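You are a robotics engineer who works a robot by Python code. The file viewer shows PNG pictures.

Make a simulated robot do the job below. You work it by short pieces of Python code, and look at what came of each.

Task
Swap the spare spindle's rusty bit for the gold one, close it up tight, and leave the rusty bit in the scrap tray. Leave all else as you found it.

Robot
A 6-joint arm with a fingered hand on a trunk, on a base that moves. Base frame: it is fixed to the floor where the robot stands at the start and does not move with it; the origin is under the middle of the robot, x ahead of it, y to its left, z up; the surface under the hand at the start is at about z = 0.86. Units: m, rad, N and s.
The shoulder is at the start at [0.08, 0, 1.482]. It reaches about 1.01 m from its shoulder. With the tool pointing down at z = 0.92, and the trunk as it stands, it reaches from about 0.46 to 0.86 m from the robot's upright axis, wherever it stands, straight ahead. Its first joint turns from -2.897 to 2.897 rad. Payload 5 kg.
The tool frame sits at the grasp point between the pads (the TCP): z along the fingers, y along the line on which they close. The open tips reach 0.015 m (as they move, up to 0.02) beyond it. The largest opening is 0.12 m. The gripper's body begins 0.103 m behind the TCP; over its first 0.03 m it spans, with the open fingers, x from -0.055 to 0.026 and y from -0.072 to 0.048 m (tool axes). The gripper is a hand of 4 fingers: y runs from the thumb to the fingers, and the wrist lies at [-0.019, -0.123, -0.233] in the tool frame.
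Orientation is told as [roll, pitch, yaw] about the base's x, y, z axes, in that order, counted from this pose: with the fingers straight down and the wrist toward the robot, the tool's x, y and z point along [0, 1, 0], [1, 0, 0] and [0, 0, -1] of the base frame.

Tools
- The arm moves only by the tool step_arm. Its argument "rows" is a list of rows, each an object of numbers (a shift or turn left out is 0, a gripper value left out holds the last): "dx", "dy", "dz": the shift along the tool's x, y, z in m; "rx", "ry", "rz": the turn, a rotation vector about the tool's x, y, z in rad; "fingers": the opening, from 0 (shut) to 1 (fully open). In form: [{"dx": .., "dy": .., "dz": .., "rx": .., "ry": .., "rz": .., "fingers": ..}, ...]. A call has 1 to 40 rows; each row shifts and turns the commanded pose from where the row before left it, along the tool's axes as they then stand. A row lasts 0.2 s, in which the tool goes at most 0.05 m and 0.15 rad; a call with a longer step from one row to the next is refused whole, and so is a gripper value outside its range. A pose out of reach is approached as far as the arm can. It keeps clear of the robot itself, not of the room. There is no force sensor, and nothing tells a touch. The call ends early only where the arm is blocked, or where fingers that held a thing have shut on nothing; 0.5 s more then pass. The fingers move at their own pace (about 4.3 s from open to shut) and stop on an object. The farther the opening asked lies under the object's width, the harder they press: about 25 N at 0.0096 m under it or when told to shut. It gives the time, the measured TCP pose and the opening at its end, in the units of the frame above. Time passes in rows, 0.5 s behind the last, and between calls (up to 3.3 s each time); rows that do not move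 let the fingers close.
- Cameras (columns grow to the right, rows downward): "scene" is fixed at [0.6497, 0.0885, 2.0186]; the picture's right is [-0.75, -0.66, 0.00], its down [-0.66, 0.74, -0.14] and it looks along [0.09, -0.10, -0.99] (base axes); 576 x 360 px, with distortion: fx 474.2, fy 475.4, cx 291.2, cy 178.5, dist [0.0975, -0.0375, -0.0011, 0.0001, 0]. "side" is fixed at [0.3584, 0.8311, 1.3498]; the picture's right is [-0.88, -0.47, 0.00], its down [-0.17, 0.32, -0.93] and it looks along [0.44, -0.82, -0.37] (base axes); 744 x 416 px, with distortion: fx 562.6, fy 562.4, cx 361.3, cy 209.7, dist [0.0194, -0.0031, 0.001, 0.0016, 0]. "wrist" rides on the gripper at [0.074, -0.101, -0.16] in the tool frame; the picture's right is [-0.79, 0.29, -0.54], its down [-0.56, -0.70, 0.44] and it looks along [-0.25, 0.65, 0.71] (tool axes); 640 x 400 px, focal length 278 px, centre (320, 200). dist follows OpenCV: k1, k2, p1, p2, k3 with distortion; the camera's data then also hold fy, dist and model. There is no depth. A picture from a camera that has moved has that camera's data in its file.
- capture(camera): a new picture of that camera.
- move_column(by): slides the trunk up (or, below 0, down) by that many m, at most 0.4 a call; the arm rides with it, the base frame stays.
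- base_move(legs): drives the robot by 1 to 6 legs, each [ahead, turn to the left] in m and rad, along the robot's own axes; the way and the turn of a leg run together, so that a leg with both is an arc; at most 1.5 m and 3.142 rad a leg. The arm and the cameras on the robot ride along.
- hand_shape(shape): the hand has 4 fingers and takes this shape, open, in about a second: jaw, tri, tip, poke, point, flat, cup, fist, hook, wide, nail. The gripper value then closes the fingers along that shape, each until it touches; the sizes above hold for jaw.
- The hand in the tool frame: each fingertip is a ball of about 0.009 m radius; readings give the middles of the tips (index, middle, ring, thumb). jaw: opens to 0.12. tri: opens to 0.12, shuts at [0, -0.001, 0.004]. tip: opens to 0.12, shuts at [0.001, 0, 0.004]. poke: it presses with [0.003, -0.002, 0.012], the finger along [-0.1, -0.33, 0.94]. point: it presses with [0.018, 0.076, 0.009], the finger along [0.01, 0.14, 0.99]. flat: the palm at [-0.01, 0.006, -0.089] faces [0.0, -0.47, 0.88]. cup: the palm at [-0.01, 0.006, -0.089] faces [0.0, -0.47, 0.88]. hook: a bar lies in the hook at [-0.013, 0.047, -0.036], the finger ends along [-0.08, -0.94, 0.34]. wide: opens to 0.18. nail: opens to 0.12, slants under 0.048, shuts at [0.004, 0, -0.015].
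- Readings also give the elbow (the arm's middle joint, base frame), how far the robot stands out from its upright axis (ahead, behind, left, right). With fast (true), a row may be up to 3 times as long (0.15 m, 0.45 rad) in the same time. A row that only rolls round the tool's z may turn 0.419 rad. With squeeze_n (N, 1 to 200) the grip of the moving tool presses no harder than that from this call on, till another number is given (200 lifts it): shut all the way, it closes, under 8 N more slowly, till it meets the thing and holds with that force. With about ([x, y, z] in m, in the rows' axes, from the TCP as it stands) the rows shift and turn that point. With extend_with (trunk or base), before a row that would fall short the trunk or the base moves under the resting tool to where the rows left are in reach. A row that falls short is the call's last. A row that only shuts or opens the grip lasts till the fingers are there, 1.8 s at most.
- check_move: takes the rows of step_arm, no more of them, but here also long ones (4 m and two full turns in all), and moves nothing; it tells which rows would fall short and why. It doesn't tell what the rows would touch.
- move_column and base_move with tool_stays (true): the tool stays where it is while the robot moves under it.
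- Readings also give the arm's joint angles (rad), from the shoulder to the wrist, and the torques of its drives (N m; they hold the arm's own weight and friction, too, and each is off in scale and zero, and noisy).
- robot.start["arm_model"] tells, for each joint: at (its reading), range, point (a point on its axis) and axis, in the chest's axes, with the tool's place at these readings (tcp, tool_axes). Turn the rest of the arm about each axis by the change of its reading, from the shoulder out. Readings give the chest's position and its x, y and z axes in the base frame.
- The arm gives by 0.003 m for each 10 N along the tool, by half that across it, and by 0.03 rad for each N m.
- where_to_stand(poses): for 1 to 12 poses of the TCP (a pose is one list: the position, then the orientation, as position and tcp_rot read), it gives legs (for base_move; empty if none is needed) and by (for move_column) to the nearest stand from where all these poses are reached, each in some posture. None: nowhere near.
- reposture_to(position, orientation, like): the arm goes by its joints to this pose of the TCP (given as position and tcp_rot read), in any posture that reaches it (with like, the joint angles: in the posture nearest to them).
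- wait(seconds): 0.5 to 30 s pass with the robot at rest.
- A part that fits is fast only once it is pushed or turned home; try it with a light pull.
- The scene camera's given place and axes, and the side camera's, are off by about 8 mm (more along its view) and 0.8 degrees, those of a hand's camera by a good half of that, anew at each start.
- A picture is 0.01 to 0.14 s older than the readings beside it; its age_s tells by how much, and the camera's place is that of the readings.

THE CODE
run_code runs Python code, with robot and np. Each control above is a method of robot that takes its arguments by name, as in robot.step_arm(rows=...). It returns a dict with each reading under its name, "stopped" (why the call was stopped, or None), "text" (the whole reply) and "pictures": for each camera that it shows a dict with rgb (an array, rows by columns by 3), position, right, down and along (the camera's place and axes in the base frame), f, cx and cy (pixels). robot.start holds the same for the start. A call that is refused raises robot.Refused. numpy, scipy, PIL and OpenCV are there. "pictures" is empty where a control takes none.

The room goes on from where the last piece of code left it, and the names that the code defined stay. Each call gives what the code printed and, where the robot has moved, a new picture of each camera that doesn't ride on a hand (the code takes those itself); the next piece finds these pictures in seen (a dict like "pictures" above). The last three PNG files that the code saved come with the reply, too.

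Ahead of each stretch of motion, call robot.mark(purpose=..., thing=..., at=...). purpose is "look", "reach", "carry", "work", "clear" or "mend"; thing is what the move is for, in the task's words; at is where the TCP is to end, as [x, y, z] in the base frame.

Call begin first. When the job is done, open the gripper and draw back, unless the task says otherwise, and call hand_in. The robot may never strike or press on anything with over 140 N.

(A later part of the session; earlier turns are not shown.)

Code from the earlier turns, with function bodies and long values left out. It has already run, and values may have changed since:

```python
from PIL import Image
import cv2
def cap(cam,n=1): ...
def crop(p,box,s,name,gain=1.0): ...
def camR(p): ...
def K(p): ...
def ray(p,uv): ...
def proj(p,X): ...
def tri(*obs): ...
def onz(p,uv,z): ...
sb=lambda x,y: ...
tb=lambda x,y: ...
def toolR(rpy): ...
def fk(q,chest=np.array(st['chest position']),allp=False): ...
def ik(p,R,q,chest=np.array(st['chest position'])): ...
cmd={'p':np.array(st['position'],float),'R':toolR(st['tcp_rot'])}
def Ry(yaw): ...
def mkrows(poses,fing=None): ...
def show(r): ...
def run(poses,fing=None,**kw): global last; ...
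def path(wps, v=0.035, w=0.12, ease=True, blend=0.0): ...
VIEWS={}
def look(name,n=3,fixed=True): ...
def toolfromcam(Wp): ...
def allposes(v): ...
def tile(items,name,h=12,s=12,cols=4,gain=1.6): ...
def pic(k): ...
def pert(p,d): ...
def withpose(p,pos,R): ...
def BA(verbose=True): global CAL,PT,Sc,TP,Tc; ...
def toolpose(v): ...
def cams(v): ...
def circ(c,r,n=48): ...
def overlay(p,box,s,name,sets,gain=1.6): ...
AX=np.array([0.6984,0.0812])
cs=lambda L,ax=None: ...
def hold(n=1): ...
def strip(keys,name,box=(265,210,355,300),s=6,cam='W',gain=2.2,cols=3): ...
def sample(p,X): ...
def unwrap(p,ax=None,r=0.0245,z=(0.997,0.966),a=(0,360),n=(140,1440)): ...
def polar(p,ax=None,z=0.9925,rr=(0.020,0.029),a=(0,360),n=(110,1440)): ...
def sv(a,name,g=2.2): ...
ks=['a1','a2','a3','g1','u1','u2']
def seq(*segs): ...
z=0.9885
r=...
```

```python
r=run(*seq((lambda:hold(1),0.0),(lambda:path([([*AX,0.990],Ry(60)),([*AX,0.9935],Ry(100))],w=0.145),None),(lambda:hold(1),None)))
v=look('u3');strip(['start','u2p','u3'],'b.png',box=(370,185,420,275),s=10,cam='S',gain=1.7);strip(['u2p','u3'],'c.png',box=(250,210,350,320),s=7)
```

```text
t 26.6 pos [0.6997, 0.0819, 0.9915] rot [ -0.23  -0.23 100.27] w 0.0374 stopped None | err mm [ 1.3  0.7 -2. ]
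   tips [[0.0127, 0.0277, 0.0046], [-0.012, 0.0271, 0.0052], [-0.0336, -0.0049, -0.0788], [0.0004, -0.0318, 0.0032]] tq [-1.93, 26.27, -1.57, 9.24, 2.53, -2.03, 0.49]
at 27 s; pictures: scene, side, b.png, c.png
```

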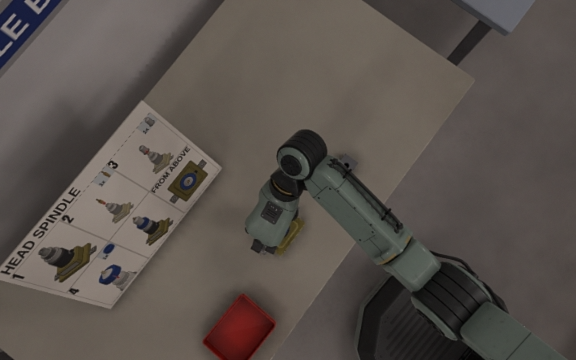

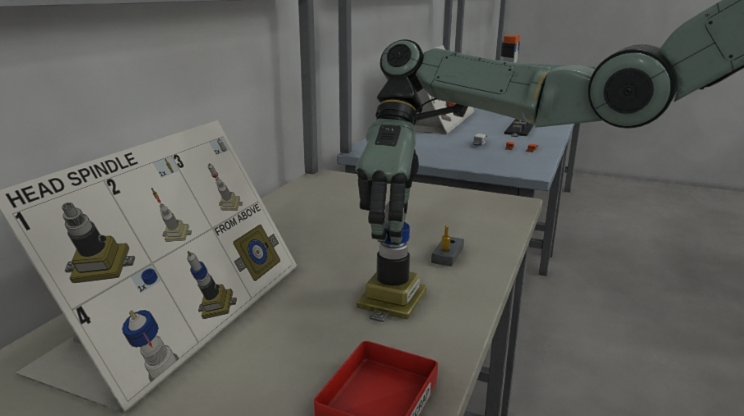

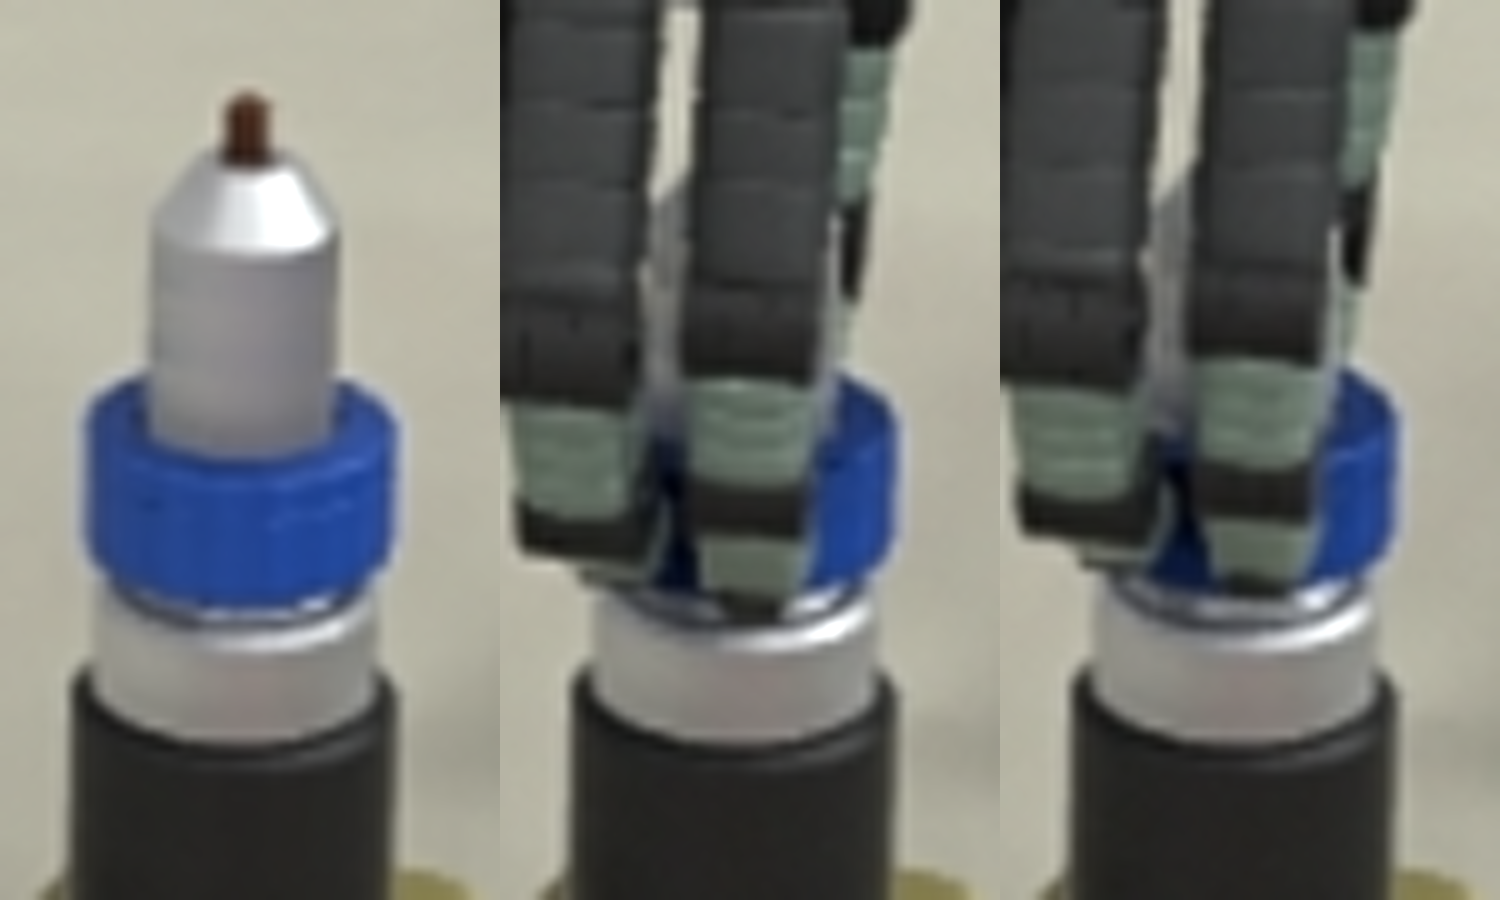

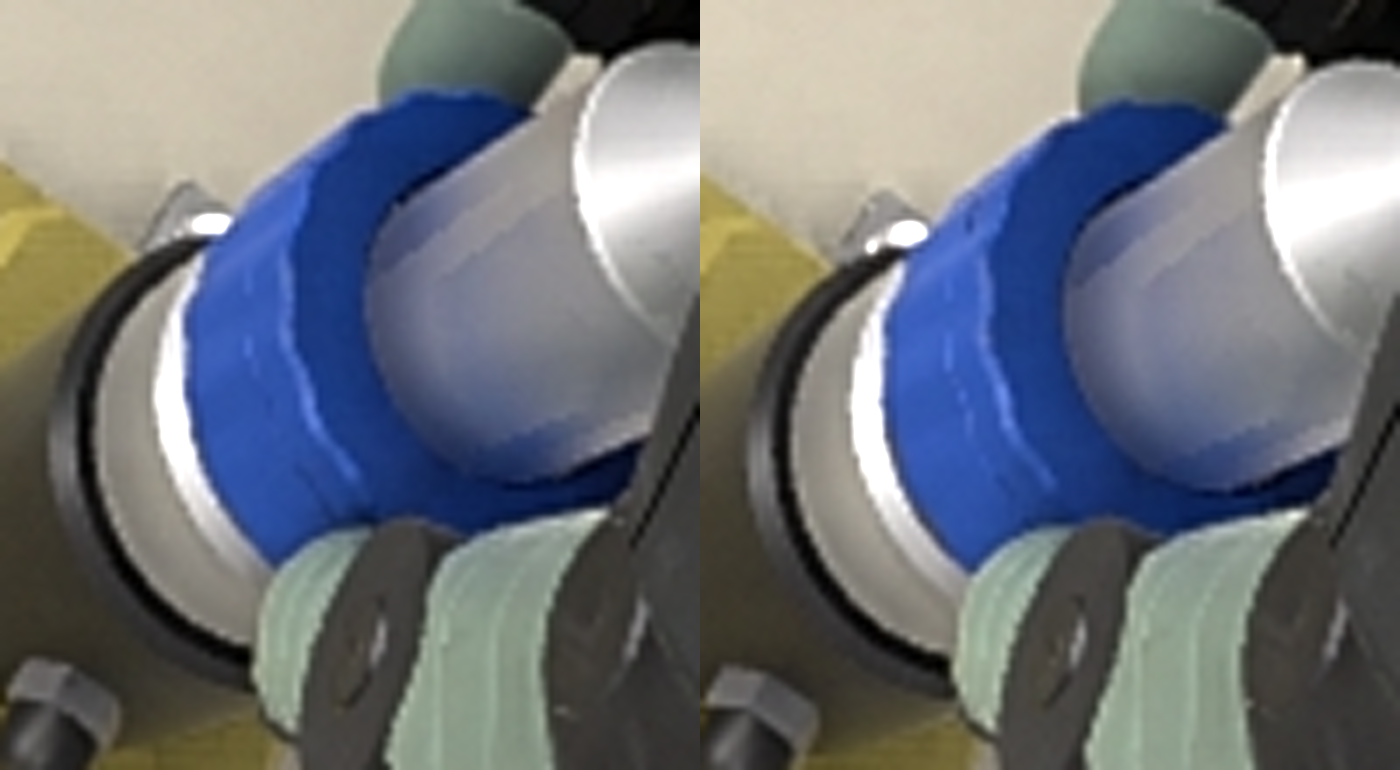

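```python
r=run(path([([*AX,0.9975],Ry(100))],v=0.002,ease=False))
v=look('u3p');strip(['start','u3','u3p'],'b.png',box=(370,185,420,275),s=10,cam='S',gain=1.7)
```

```text
t 27.4 pos [0.6992, 0.0803, 0.9912] rot [ -0.11  -0.11 100.27] w 0.0375 stopped None | err mm [ 0.8 -0.9 -6.3]
   tips [[0.0127, 0.0277, 0.0046], [-0.0121, 0.0281, 0.0054], [-0.0336, -0.0049, -0.0788], [0.0004, -0.0318, 0.0032]] tq [-0.78, 29.79, -1.07, 11.53, 2.99, -1.89, 0.53]
at 27 s; pictures: scene, side, b.png
```

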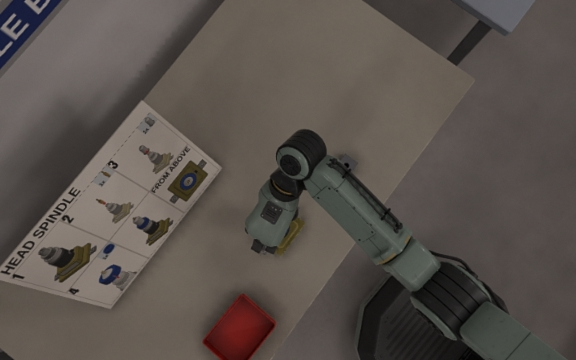

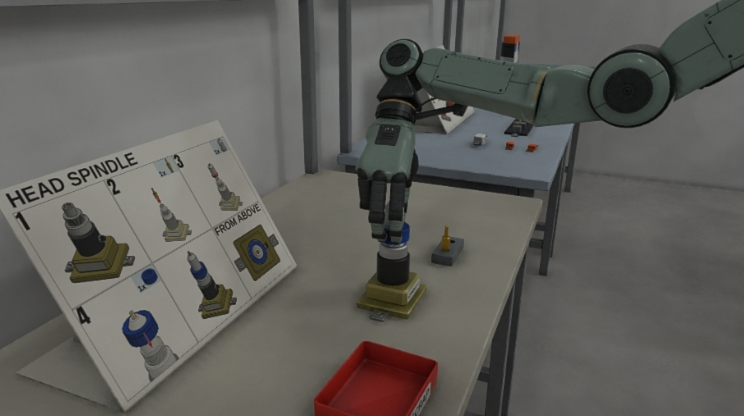

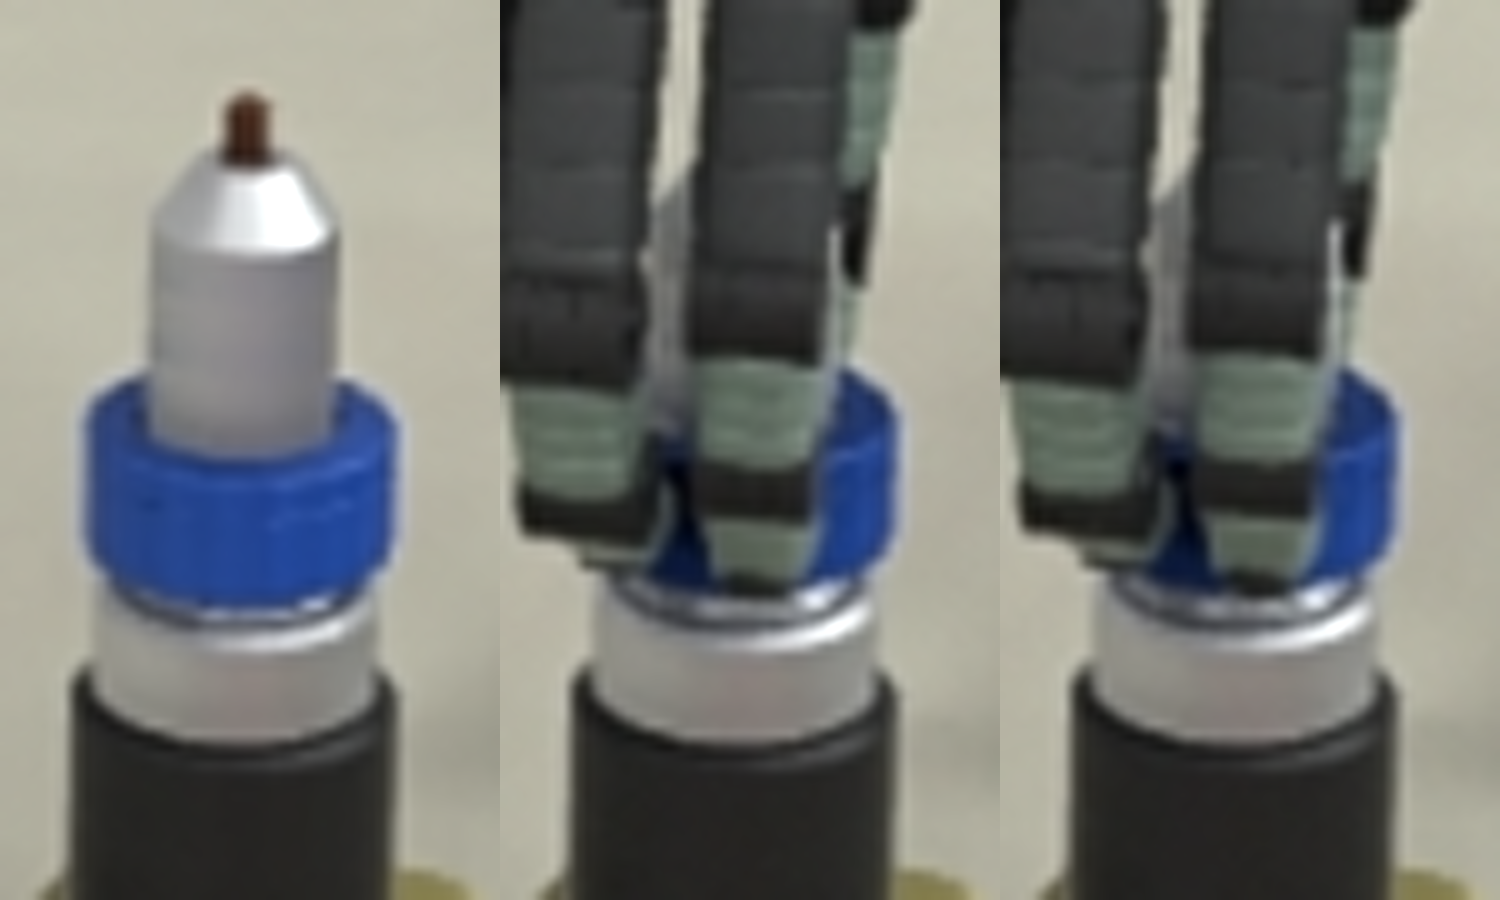

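```python
def unscrew(z,key):
    r=run(*seq((lambda:path([([*AX,z+0.003],Ry(100))]),0.55),(lambda:hold(1),0.56),(lambda:path([([*AX,z],Ry(92))],w=0.145),None),(lambda:path([([*AX,z],Ry(-80))],w=0.3),None),(lambda:hold(1),0.0)))
    if r['stopped'] or not 0.033<r['width']<0.046: return
    z0=r['position'][2];look(key+'g')
    r=run(*seq((lambda:path([([*AX,z0+0.001],Ry(60)),([*AX,z0+0.006],Ry(100))],w=0.145),None),(lambda:hold(1),None)))
    print('rise',r['position'][2]-z0);look(key)
unscrew(0.9885,'u4')
strip(['start','u3p','u4'],'b.png',box=(370,185,420,275),s=10,cam='S',gain=1.7);strip(['u3p','u4'],'c.png',box=(250,210,350,320),s=7)
```

```text
t 33.7 pos [0.6959, 0.0811, 0.9878] rot [  0.06  -0.29 -79.7 ] w 0.0401 stopped None | err mm [-2.5 -0.1 -0.7]
   tips [[0.012, 0.0306, 0.0049], [-0.0111, 0.0294, 0.0047], [-0.0317, -0.0079, -0.0712], [0.0005, -0.0305, 0.0037]] tq [-0.78, 23.07, -1.13, 9.83, -0.79, -0.08, 0.26]
t 38.9 pos [0.701, 0.0811, 0.9896] rot [ -0.17   0.23 100.21] w 0.0372 stopped None | err mm [ 2.6 -0.1 -4.2]
   tips [[0.0113, 0.0284, 0.005], [-0.0103, 0.027, 0.0049], [-0.0329, -0.0054, -0.0763], [-0.0005, -0.0317, 0.0031]] tq [-1.68, 26.2, -0.87, 9.8, 2.59, -2.67, 0.59]
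rise 0.0018000000000000238
at 39 s; pictures: scene, side, b.png, c.png
```

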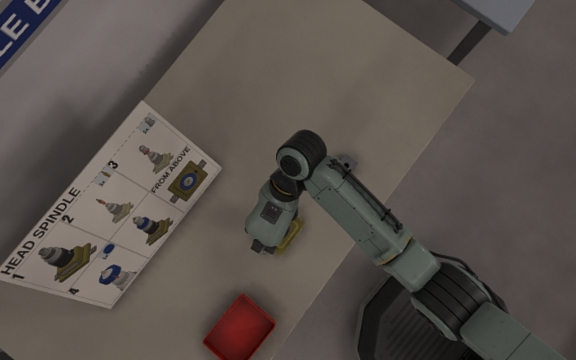

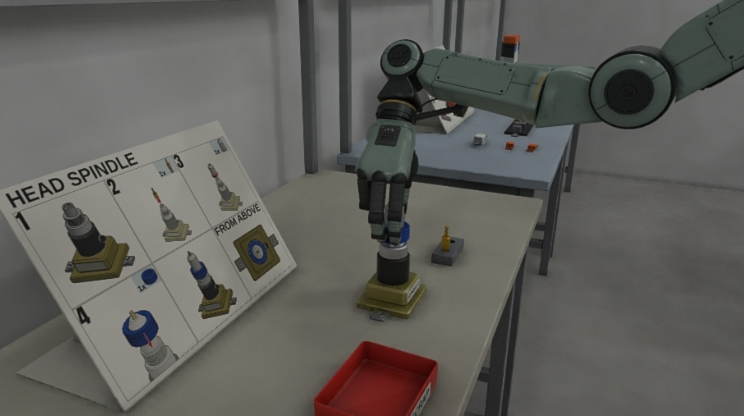

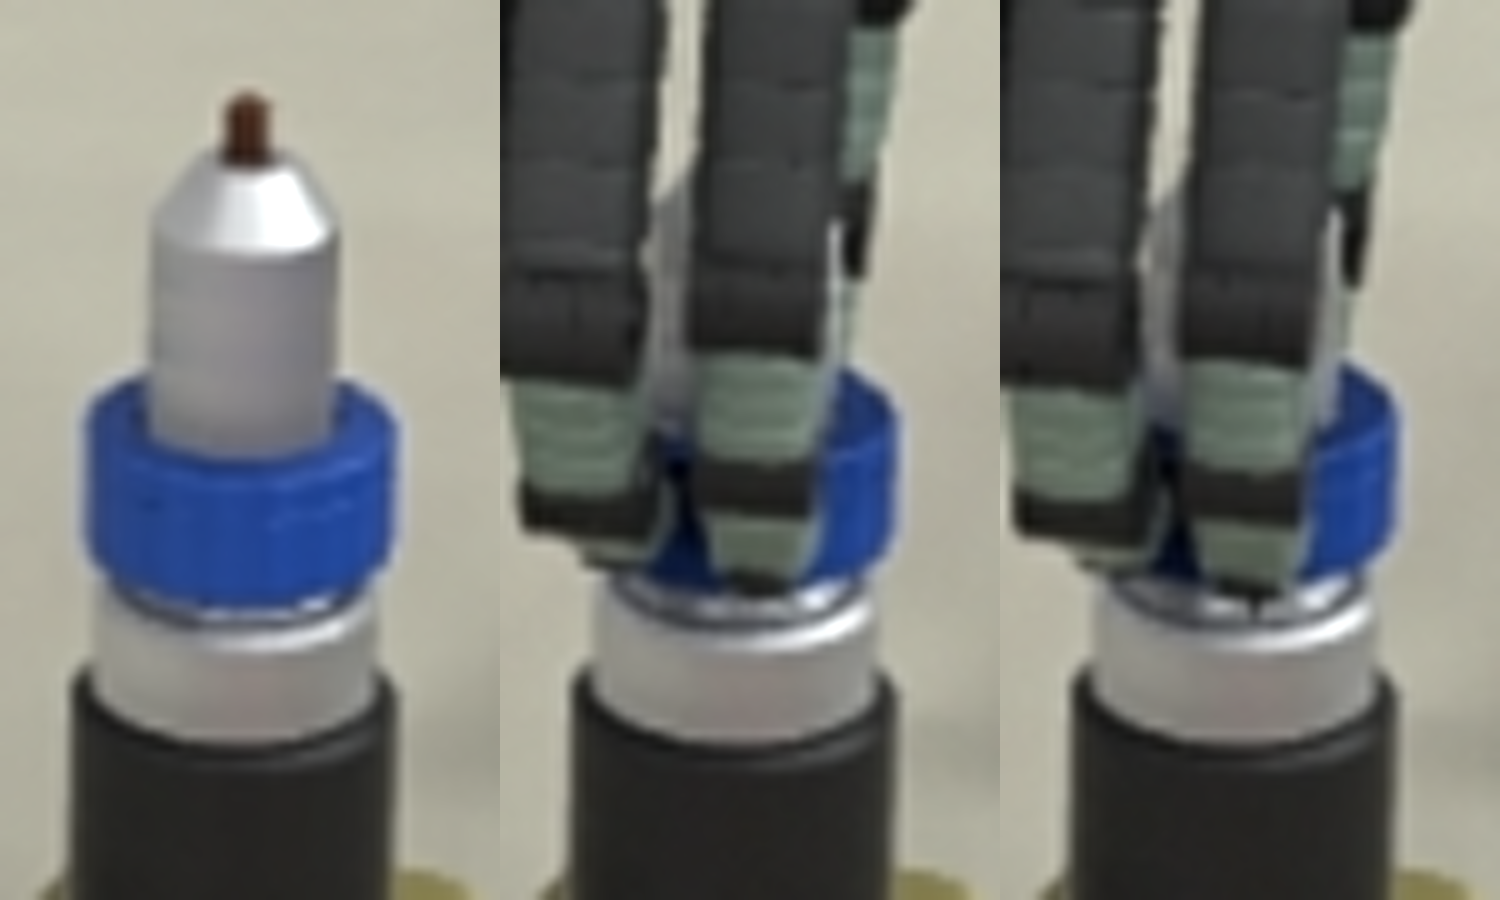

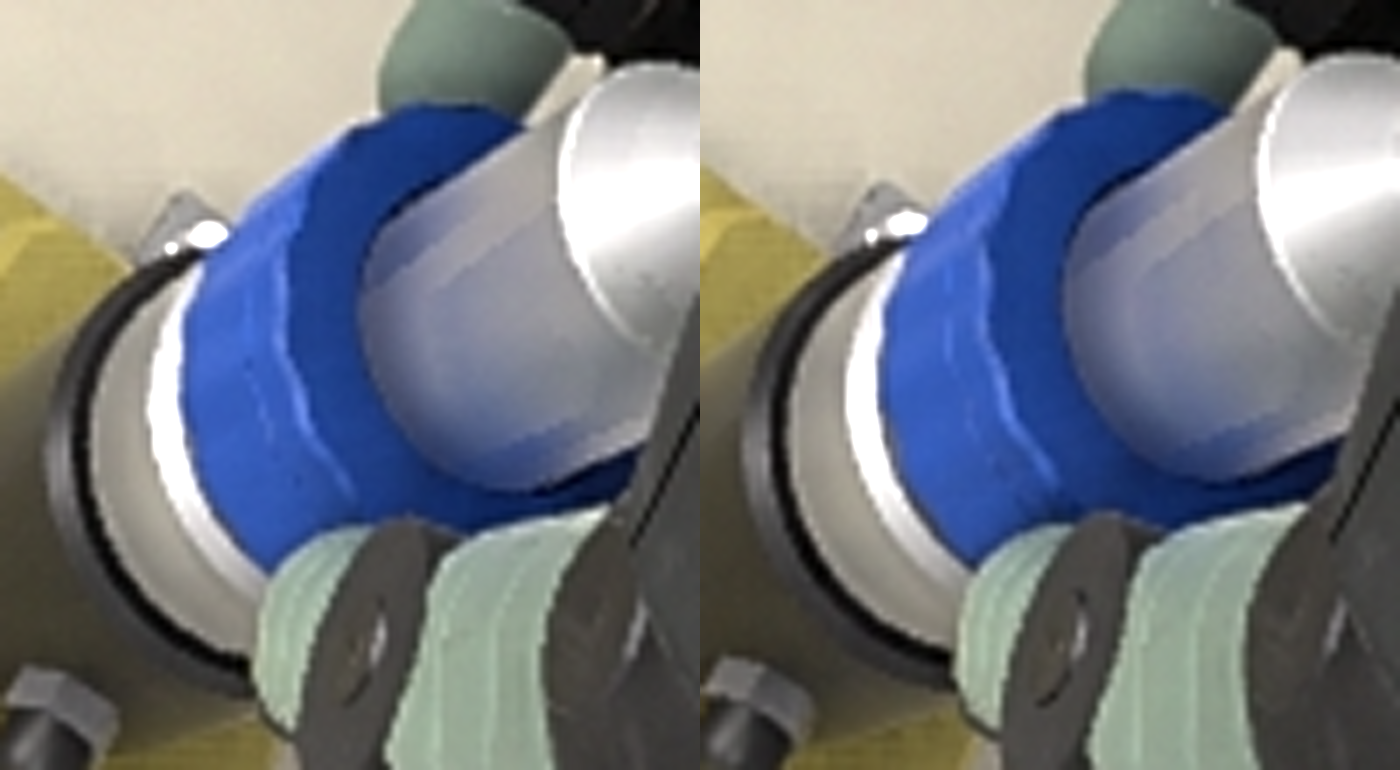

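```python
def unscrew(z,key):
    r=run(*seq((lambda:path([([*AX,z+0.001],Ry(100))]),0.55),(lambda:hold(1),0.56),(lambda:path([([*AX,z],Ry(92))],w=0.145),None),(lambda:path([([*AX,z],Ry(-80))],w=0.3),None),(lambda:hold(1),0.0)))
    if r['stopped'] or not 0.033<r['width']<0.046: return
    z0=r['position'][2];look(key+'g')
    r=run(*seq((lambda:path([([*AX,z0+0.001],Ry(60)),([*AX,z0+0.0075],Ry(100))],w=0.145),None),(lambda:hold(1),None)))
    print('rise',r['position'][2]-z0);look(key)
unscrew(0.990,'u5')
strip(['start','u4','u5'],'b.png',box=(370,185,420,275),s=10,cam='S',gain=1.7);strip(['u4','u5'],'c.png',box=(250,210,350,320),s=7)
```

```text
t 45.1 pos [0.6973, 0.0819, 0.9887] rot [  0.06   0.23 -79.81] w 0.0398 stopped None | err mm [-1.1  0.7 -1.3]
   tips [[0.0116, 0.0299, 0.0058], [-0.0118, 0.0291, 0.0041], [-0.0336, -0.0076, -0.0714], [0.0003, -0.0304, 0.0021]] tq [0.03, 23.31, -0.72, 10.32, -1.08, -0.38, 0.19]
t 50.0 pos [0.7002, 0.08, 0.9895] rot [ -0.34   0.06 100.1 ] w 0.0381 stopped None | err mm [ 1.8 -1.2 -6.7]
   tips [[0.0128, 0.0289, 0.0055], [-0.0124, 0.0286, 0.0057], [-0.0332, -0.0052, -0.0781], [-0.0003, -0.0304, 0.0029]] tq [-1.65, 28.62, -1.38, 10.98, 2.92, -1.76, 0.51]
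rise 0.0008000000000000229
at 50 s; pictures: scene, side, b.png, c.png
```

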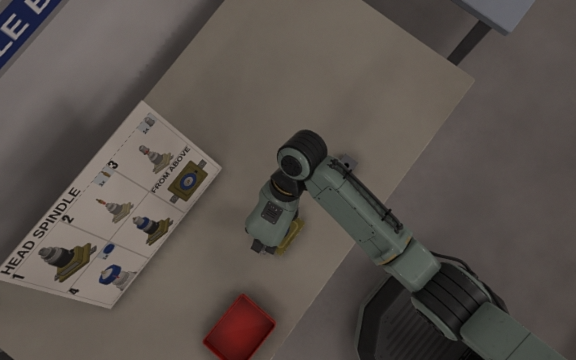

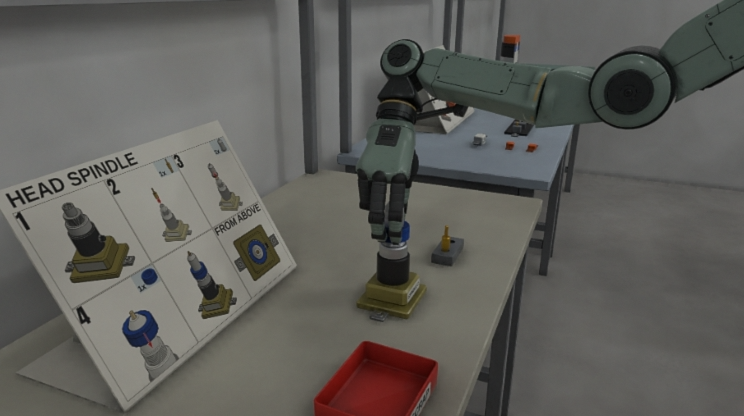

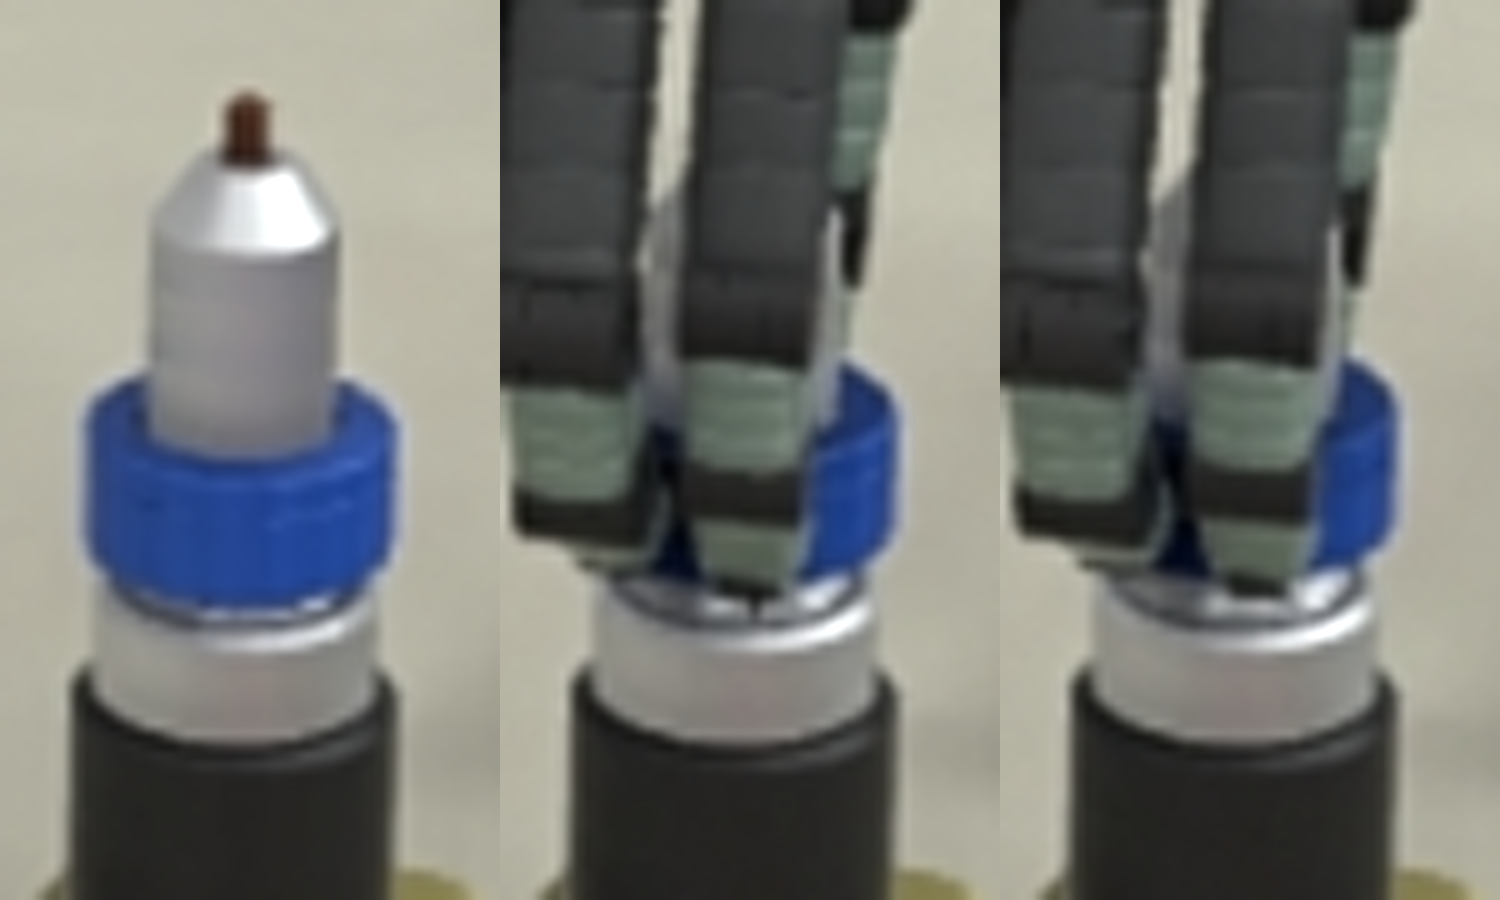

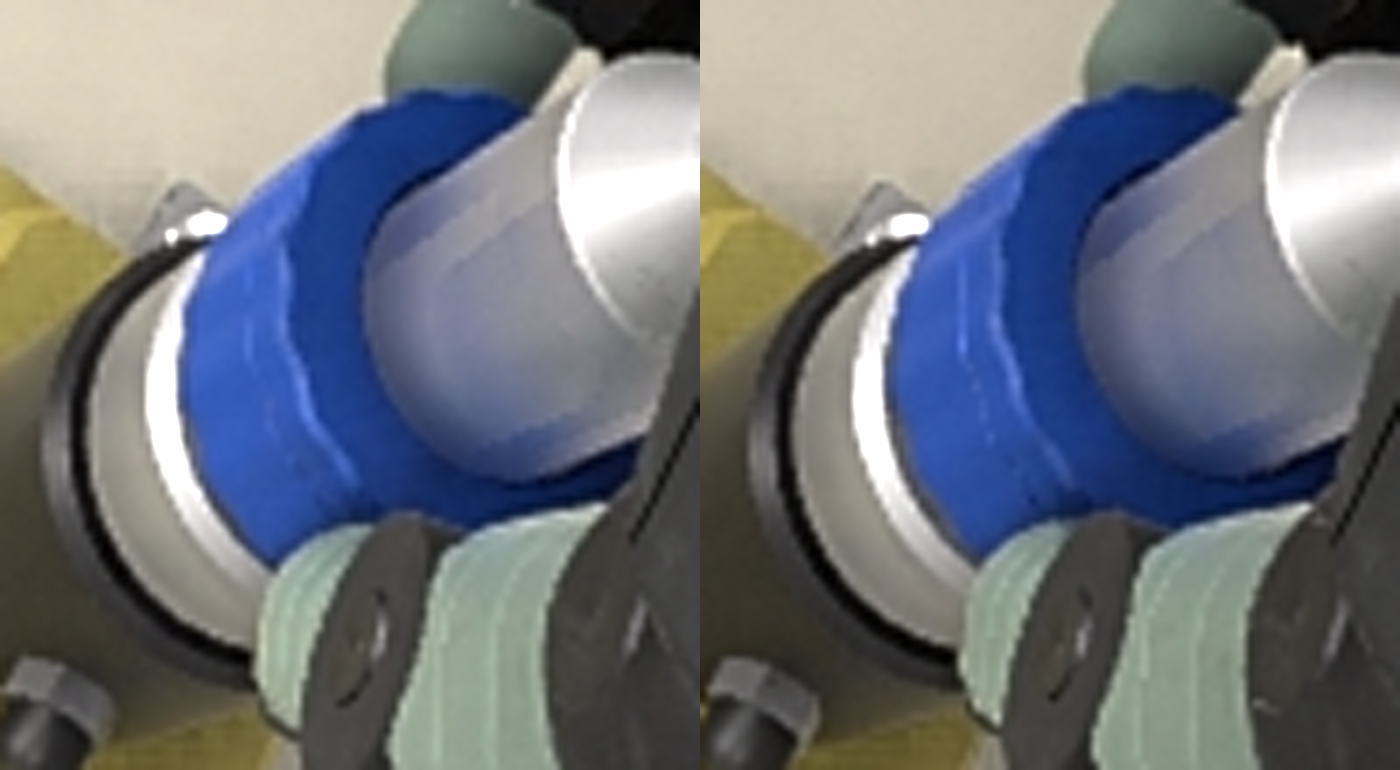

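```python
unscrew(0.9915,'u6')
strip(['start','u5','u6'],'b.png',box=(370,185,420,275),s=10,cam='S',gain=1.7);strip(['u5','u6'],'c.png',box=(250,210,350,320),s=7)
```

```text
t 56.3 pos [0.6986, 0.0801, 0.9905] rot [ -0.06  -0.23 -79.93] w 0.0382 stopped None | err mm [ 0.2 -1.1 -1. ]
   tips [[0.0128, 0.0289, 0.0055], [-0.0124, 0.0286, 0.0057], [-0.0336, -0.0078, -0.072], [-0.0003, -0.0304, 0.0029]] tq [-1.44, 22.84, -0.43, 9.9, -0.79, -0.14, 0.1]
t 61.2 pos [0.6993, 0.0807, 0.9929] rot [ 0.11 -0.17 99.98] w 0.036 stopped None | err mm [ 0.9 -0.5 -5.1]
   tips [[0.0125, 0.0274, 0.0047], [-0.0117, 0.0269, 0.0051], [-0.0333, -0.0047, -0.0778], [-0.001, -0.0325, 0.0034]] tq [-0.26, 29.35, -1.08, 11.92, 2.39, -1.89, 0.52]
rise 0.0023999999999999577
at 61 s; pictures: scene, side, b.png, c.png
```

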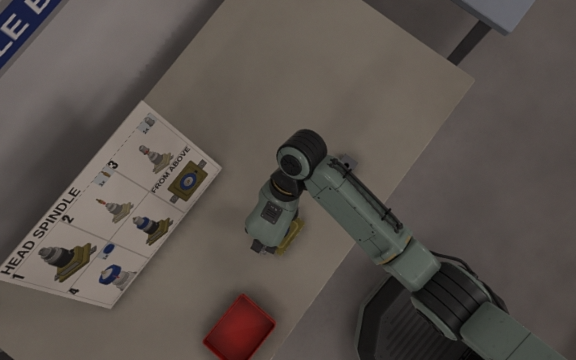

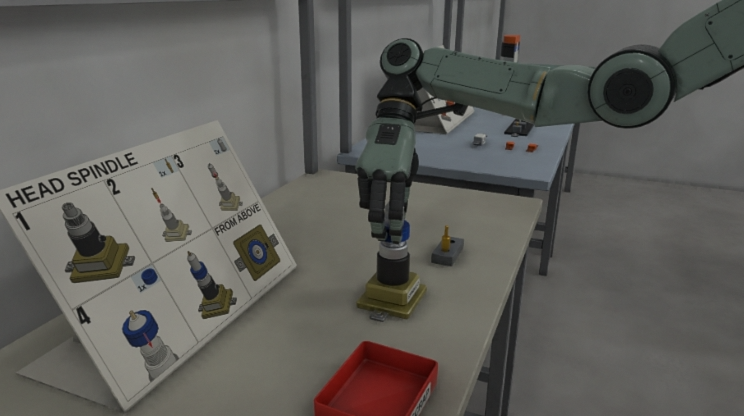

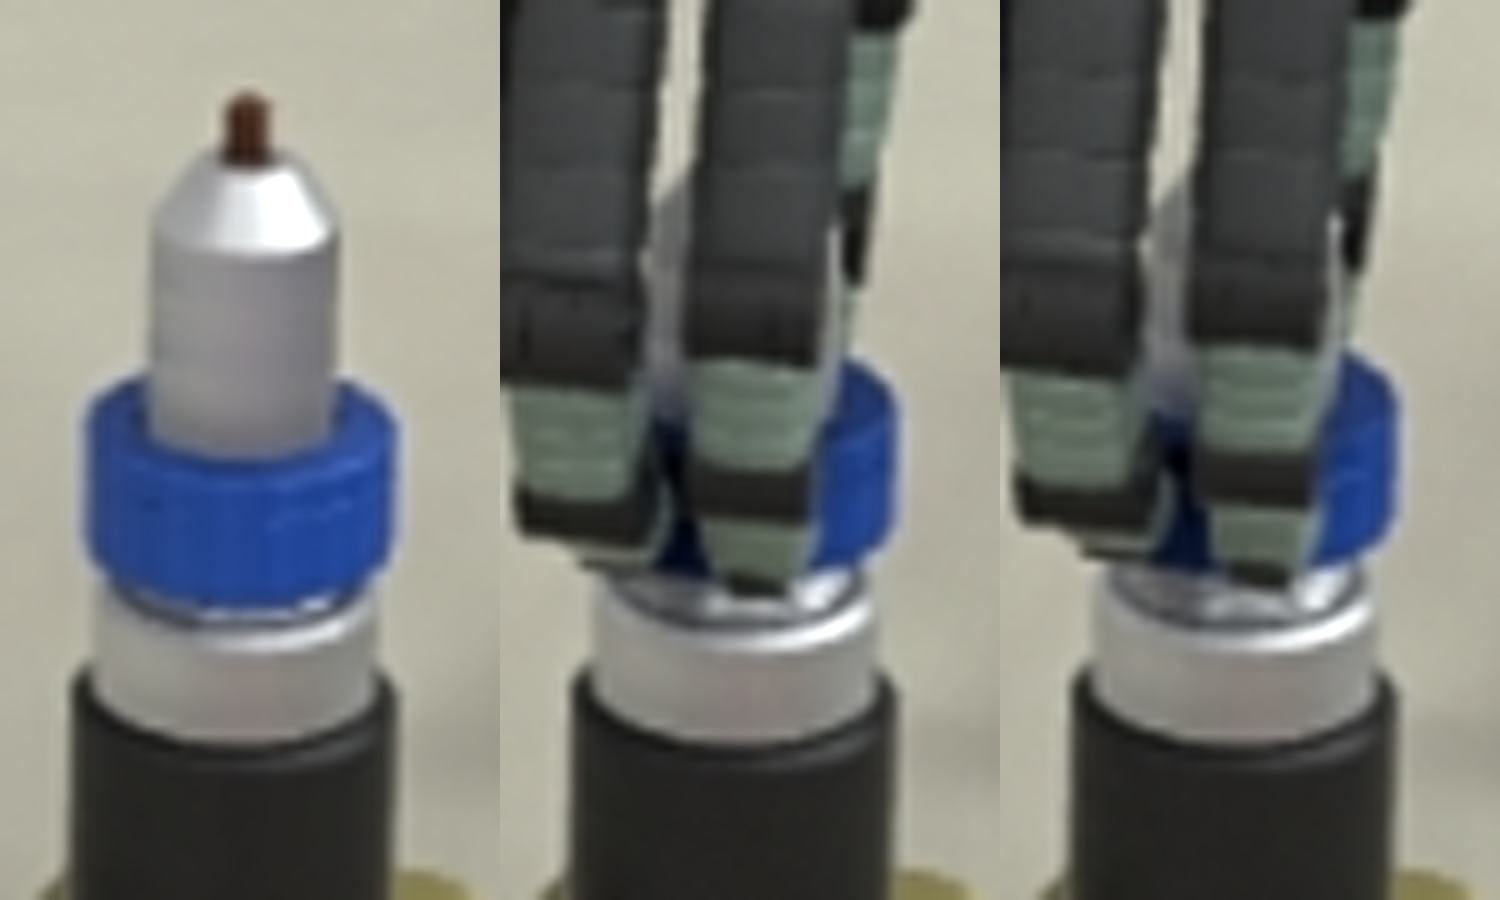

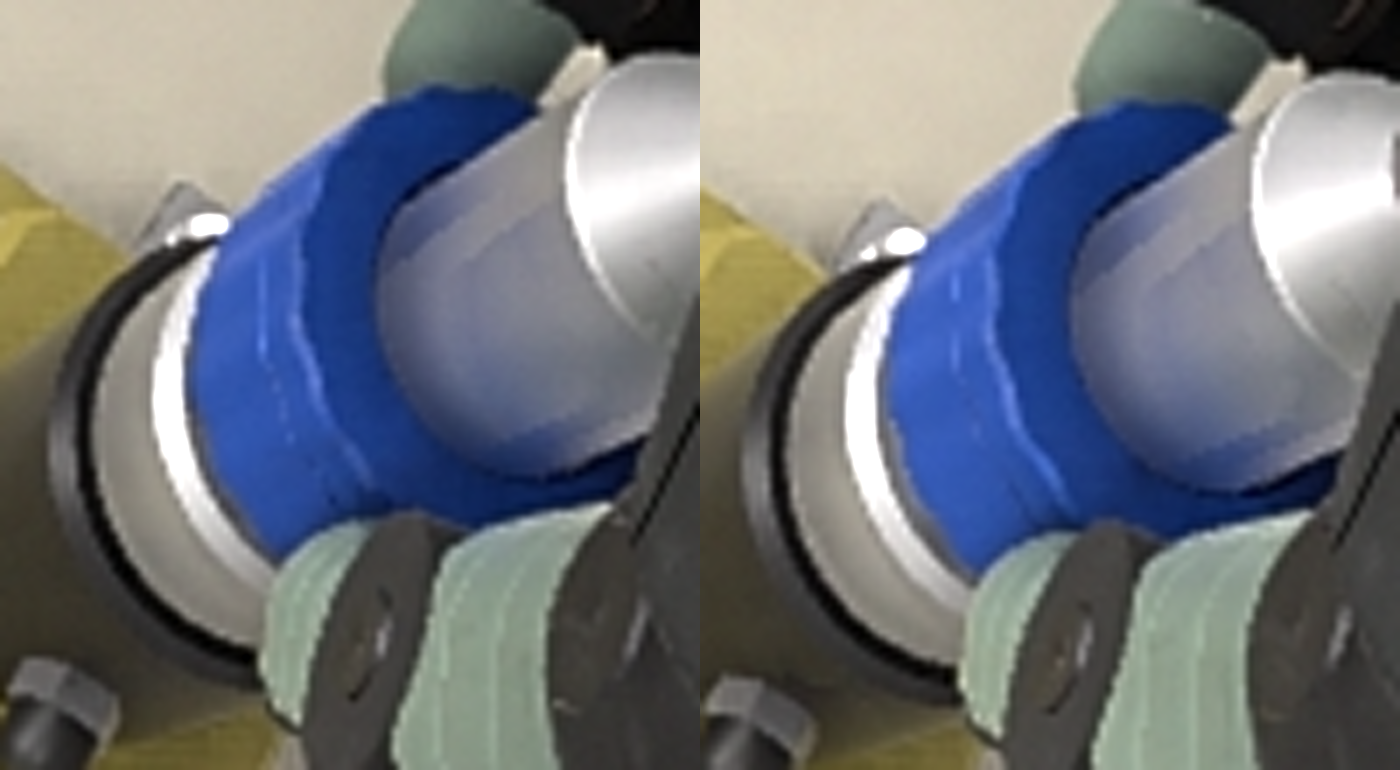

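```python
unscrew(0.9925,'u7')
strip(['start','u6','u7'],'b.png',box=(370,185,420,275),s=10,cam='S',gain=1.7);strip(['u6','u7'],'c.png',box=(250,210,350,320),s=7)
```

```text
t 67.5 pos [0.698, 0.0819, 0.9914] rot [  0.     0.06 -79.76] w 0.0413 stopped None | err mm [-0.4  0.7 -1.1]
   tips [[0.0111, 0.0301, 0.0029], [-0.0118, 0.0294, 0.0037], [-0.0332, -0.0073, -0.0727], [0.0004, -0.0299, 0.0033]] tq [0.67, 23.23, -0.87, 10.1, -1.14, -0.04, 0.19]
t 72.5 pos [0.6993, 0.0816, 0.9925] rot [ -0.17  -0.17 100.27] w 0.0389 stopped None | err mm [ 0.9  0.4 -6.4]
   tips [[0.0104, 0.0297, 0.0042], [-0.0114, 0.0275, 0.0046], [-0.0334, -0.0052, -0.0781], [0.0, -0.0315, 0.0039]] tq [-2.48, 28.17, -1.41, 10.88, 3.33, -1.86, 0.52]
rise 0.001100000000000101
at 72 s; pictures: scene, side, b.png, c.png
```

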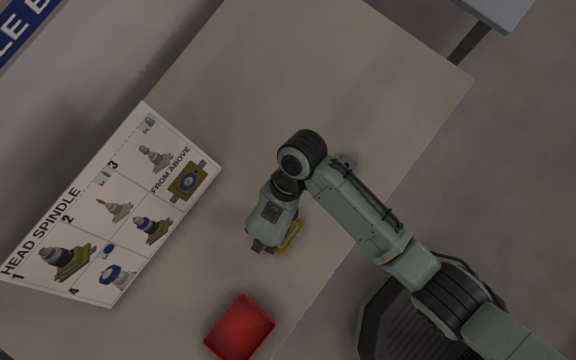

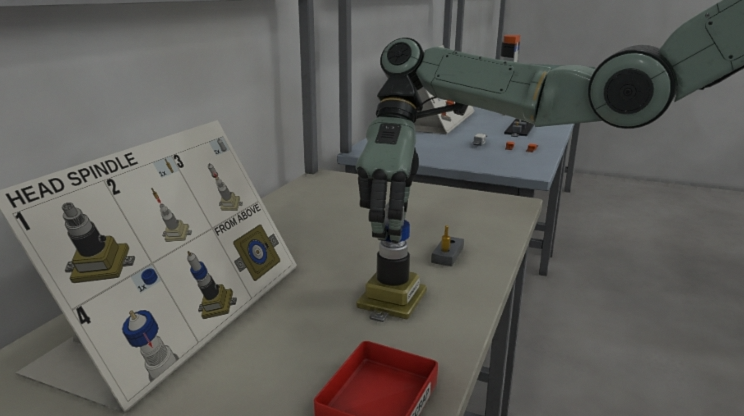

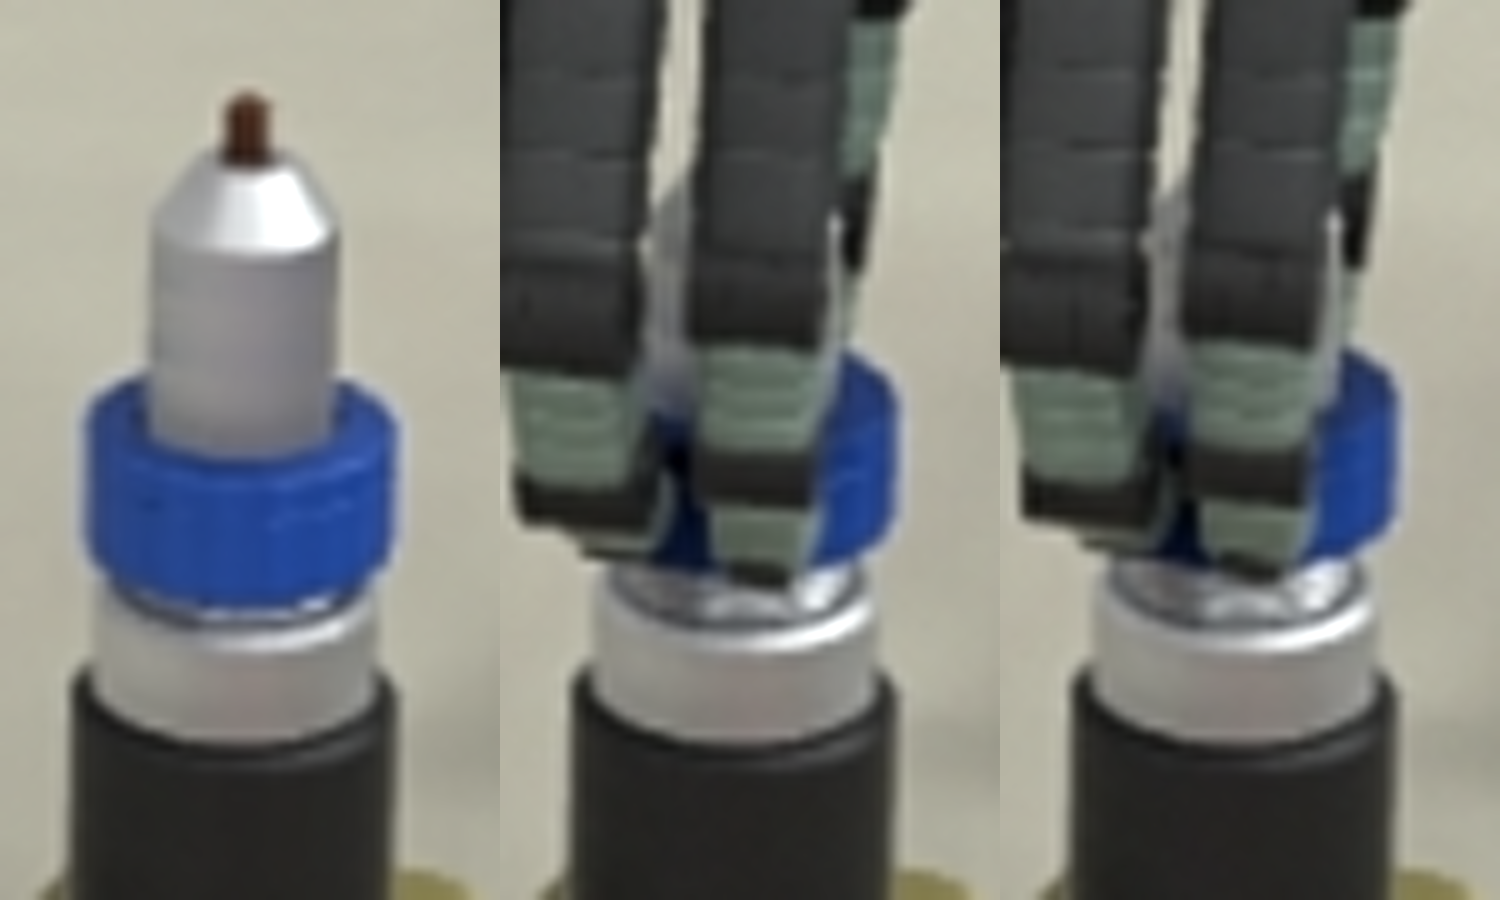

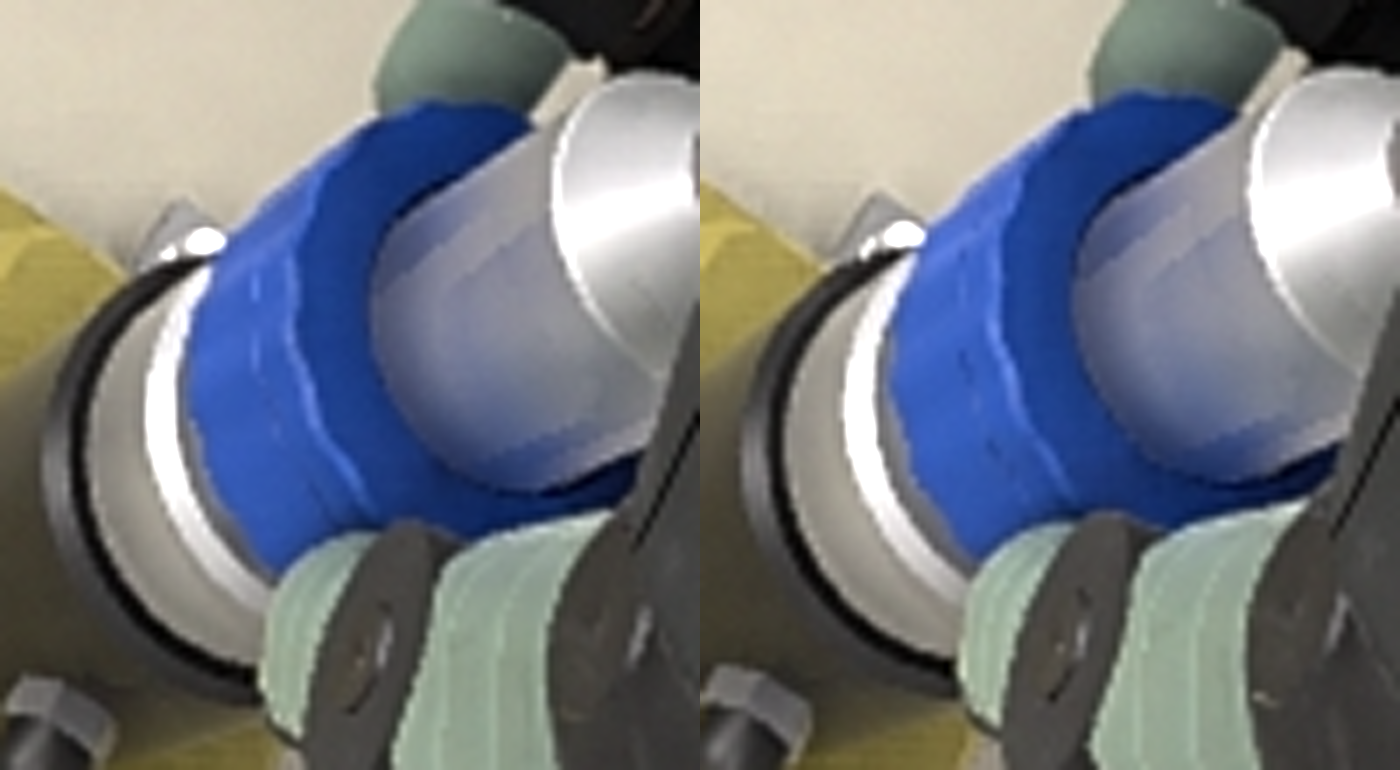

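```python
def ringz(k,cols=(404,408)):
    a=VIEWS[k]['S']['fl'][200:255,cols[0]:cols[1]];b=np.clip((a[...,2]-a[...,0])/(a[...,2]+a[...,0]+1)/0.5,0,1).mean(1)
    return (b*np.arange(200,255)).sum()/b.sum()
unscrew(0.9935,'u8')
print([(k,round(float((ringz('start')-ringz(k))*1.75),2)) for k in ['u2','u3','u4','u5','u6','u7','u8']])
strip(['start','u7','u8'],'b.png',box=(370,185,420,275),s=10,cam='S',gain=1.7)
```

```text
t 78.7 pos [0.6981, 0.0809, 0.9917] rot [ -0.17   0.   -79.81] w 0.0403 stopped None | err mm [-0.3 -0.3 -1.8]
   tips [[0.0117, 0.0313, 0.0052], [-0.0099, 0.0287, 0.0051], [-0.0324, -0.0079, -0.0715], [0.0011, -0.0297, 0.0026]] tq [-0.37, 22.59, -1.12, 10.22, -1.0, 0.1, 0.22]
t 83.7 pos [0.7007, 0.0817, 0.9987] rot [ -0.57  -0.17 100.27] w 0.038 stopped None | err mm [ 2.3  0.5 -0.5]
   tips [[0.0104, 0.0305, 0.0051], [-0.0117, 0.0272, 0.0052], [-0.0323, -0.0047, -0.0776], [0.002, -0.0316, 0.0039]] tq [-2.01, 24.54, -1.08, 9.06, 1.89, -1.27, 0.42]
rise 0.007000000000000006
[('u2', 1.68), ('u3', 2.8), ('u4', 3.74), ('u5', 4.9), ('u6', 5.78), ('u7', 6.26), ('u8', 11.01)]
at 84 s; pictures: scene, side, b.png
```

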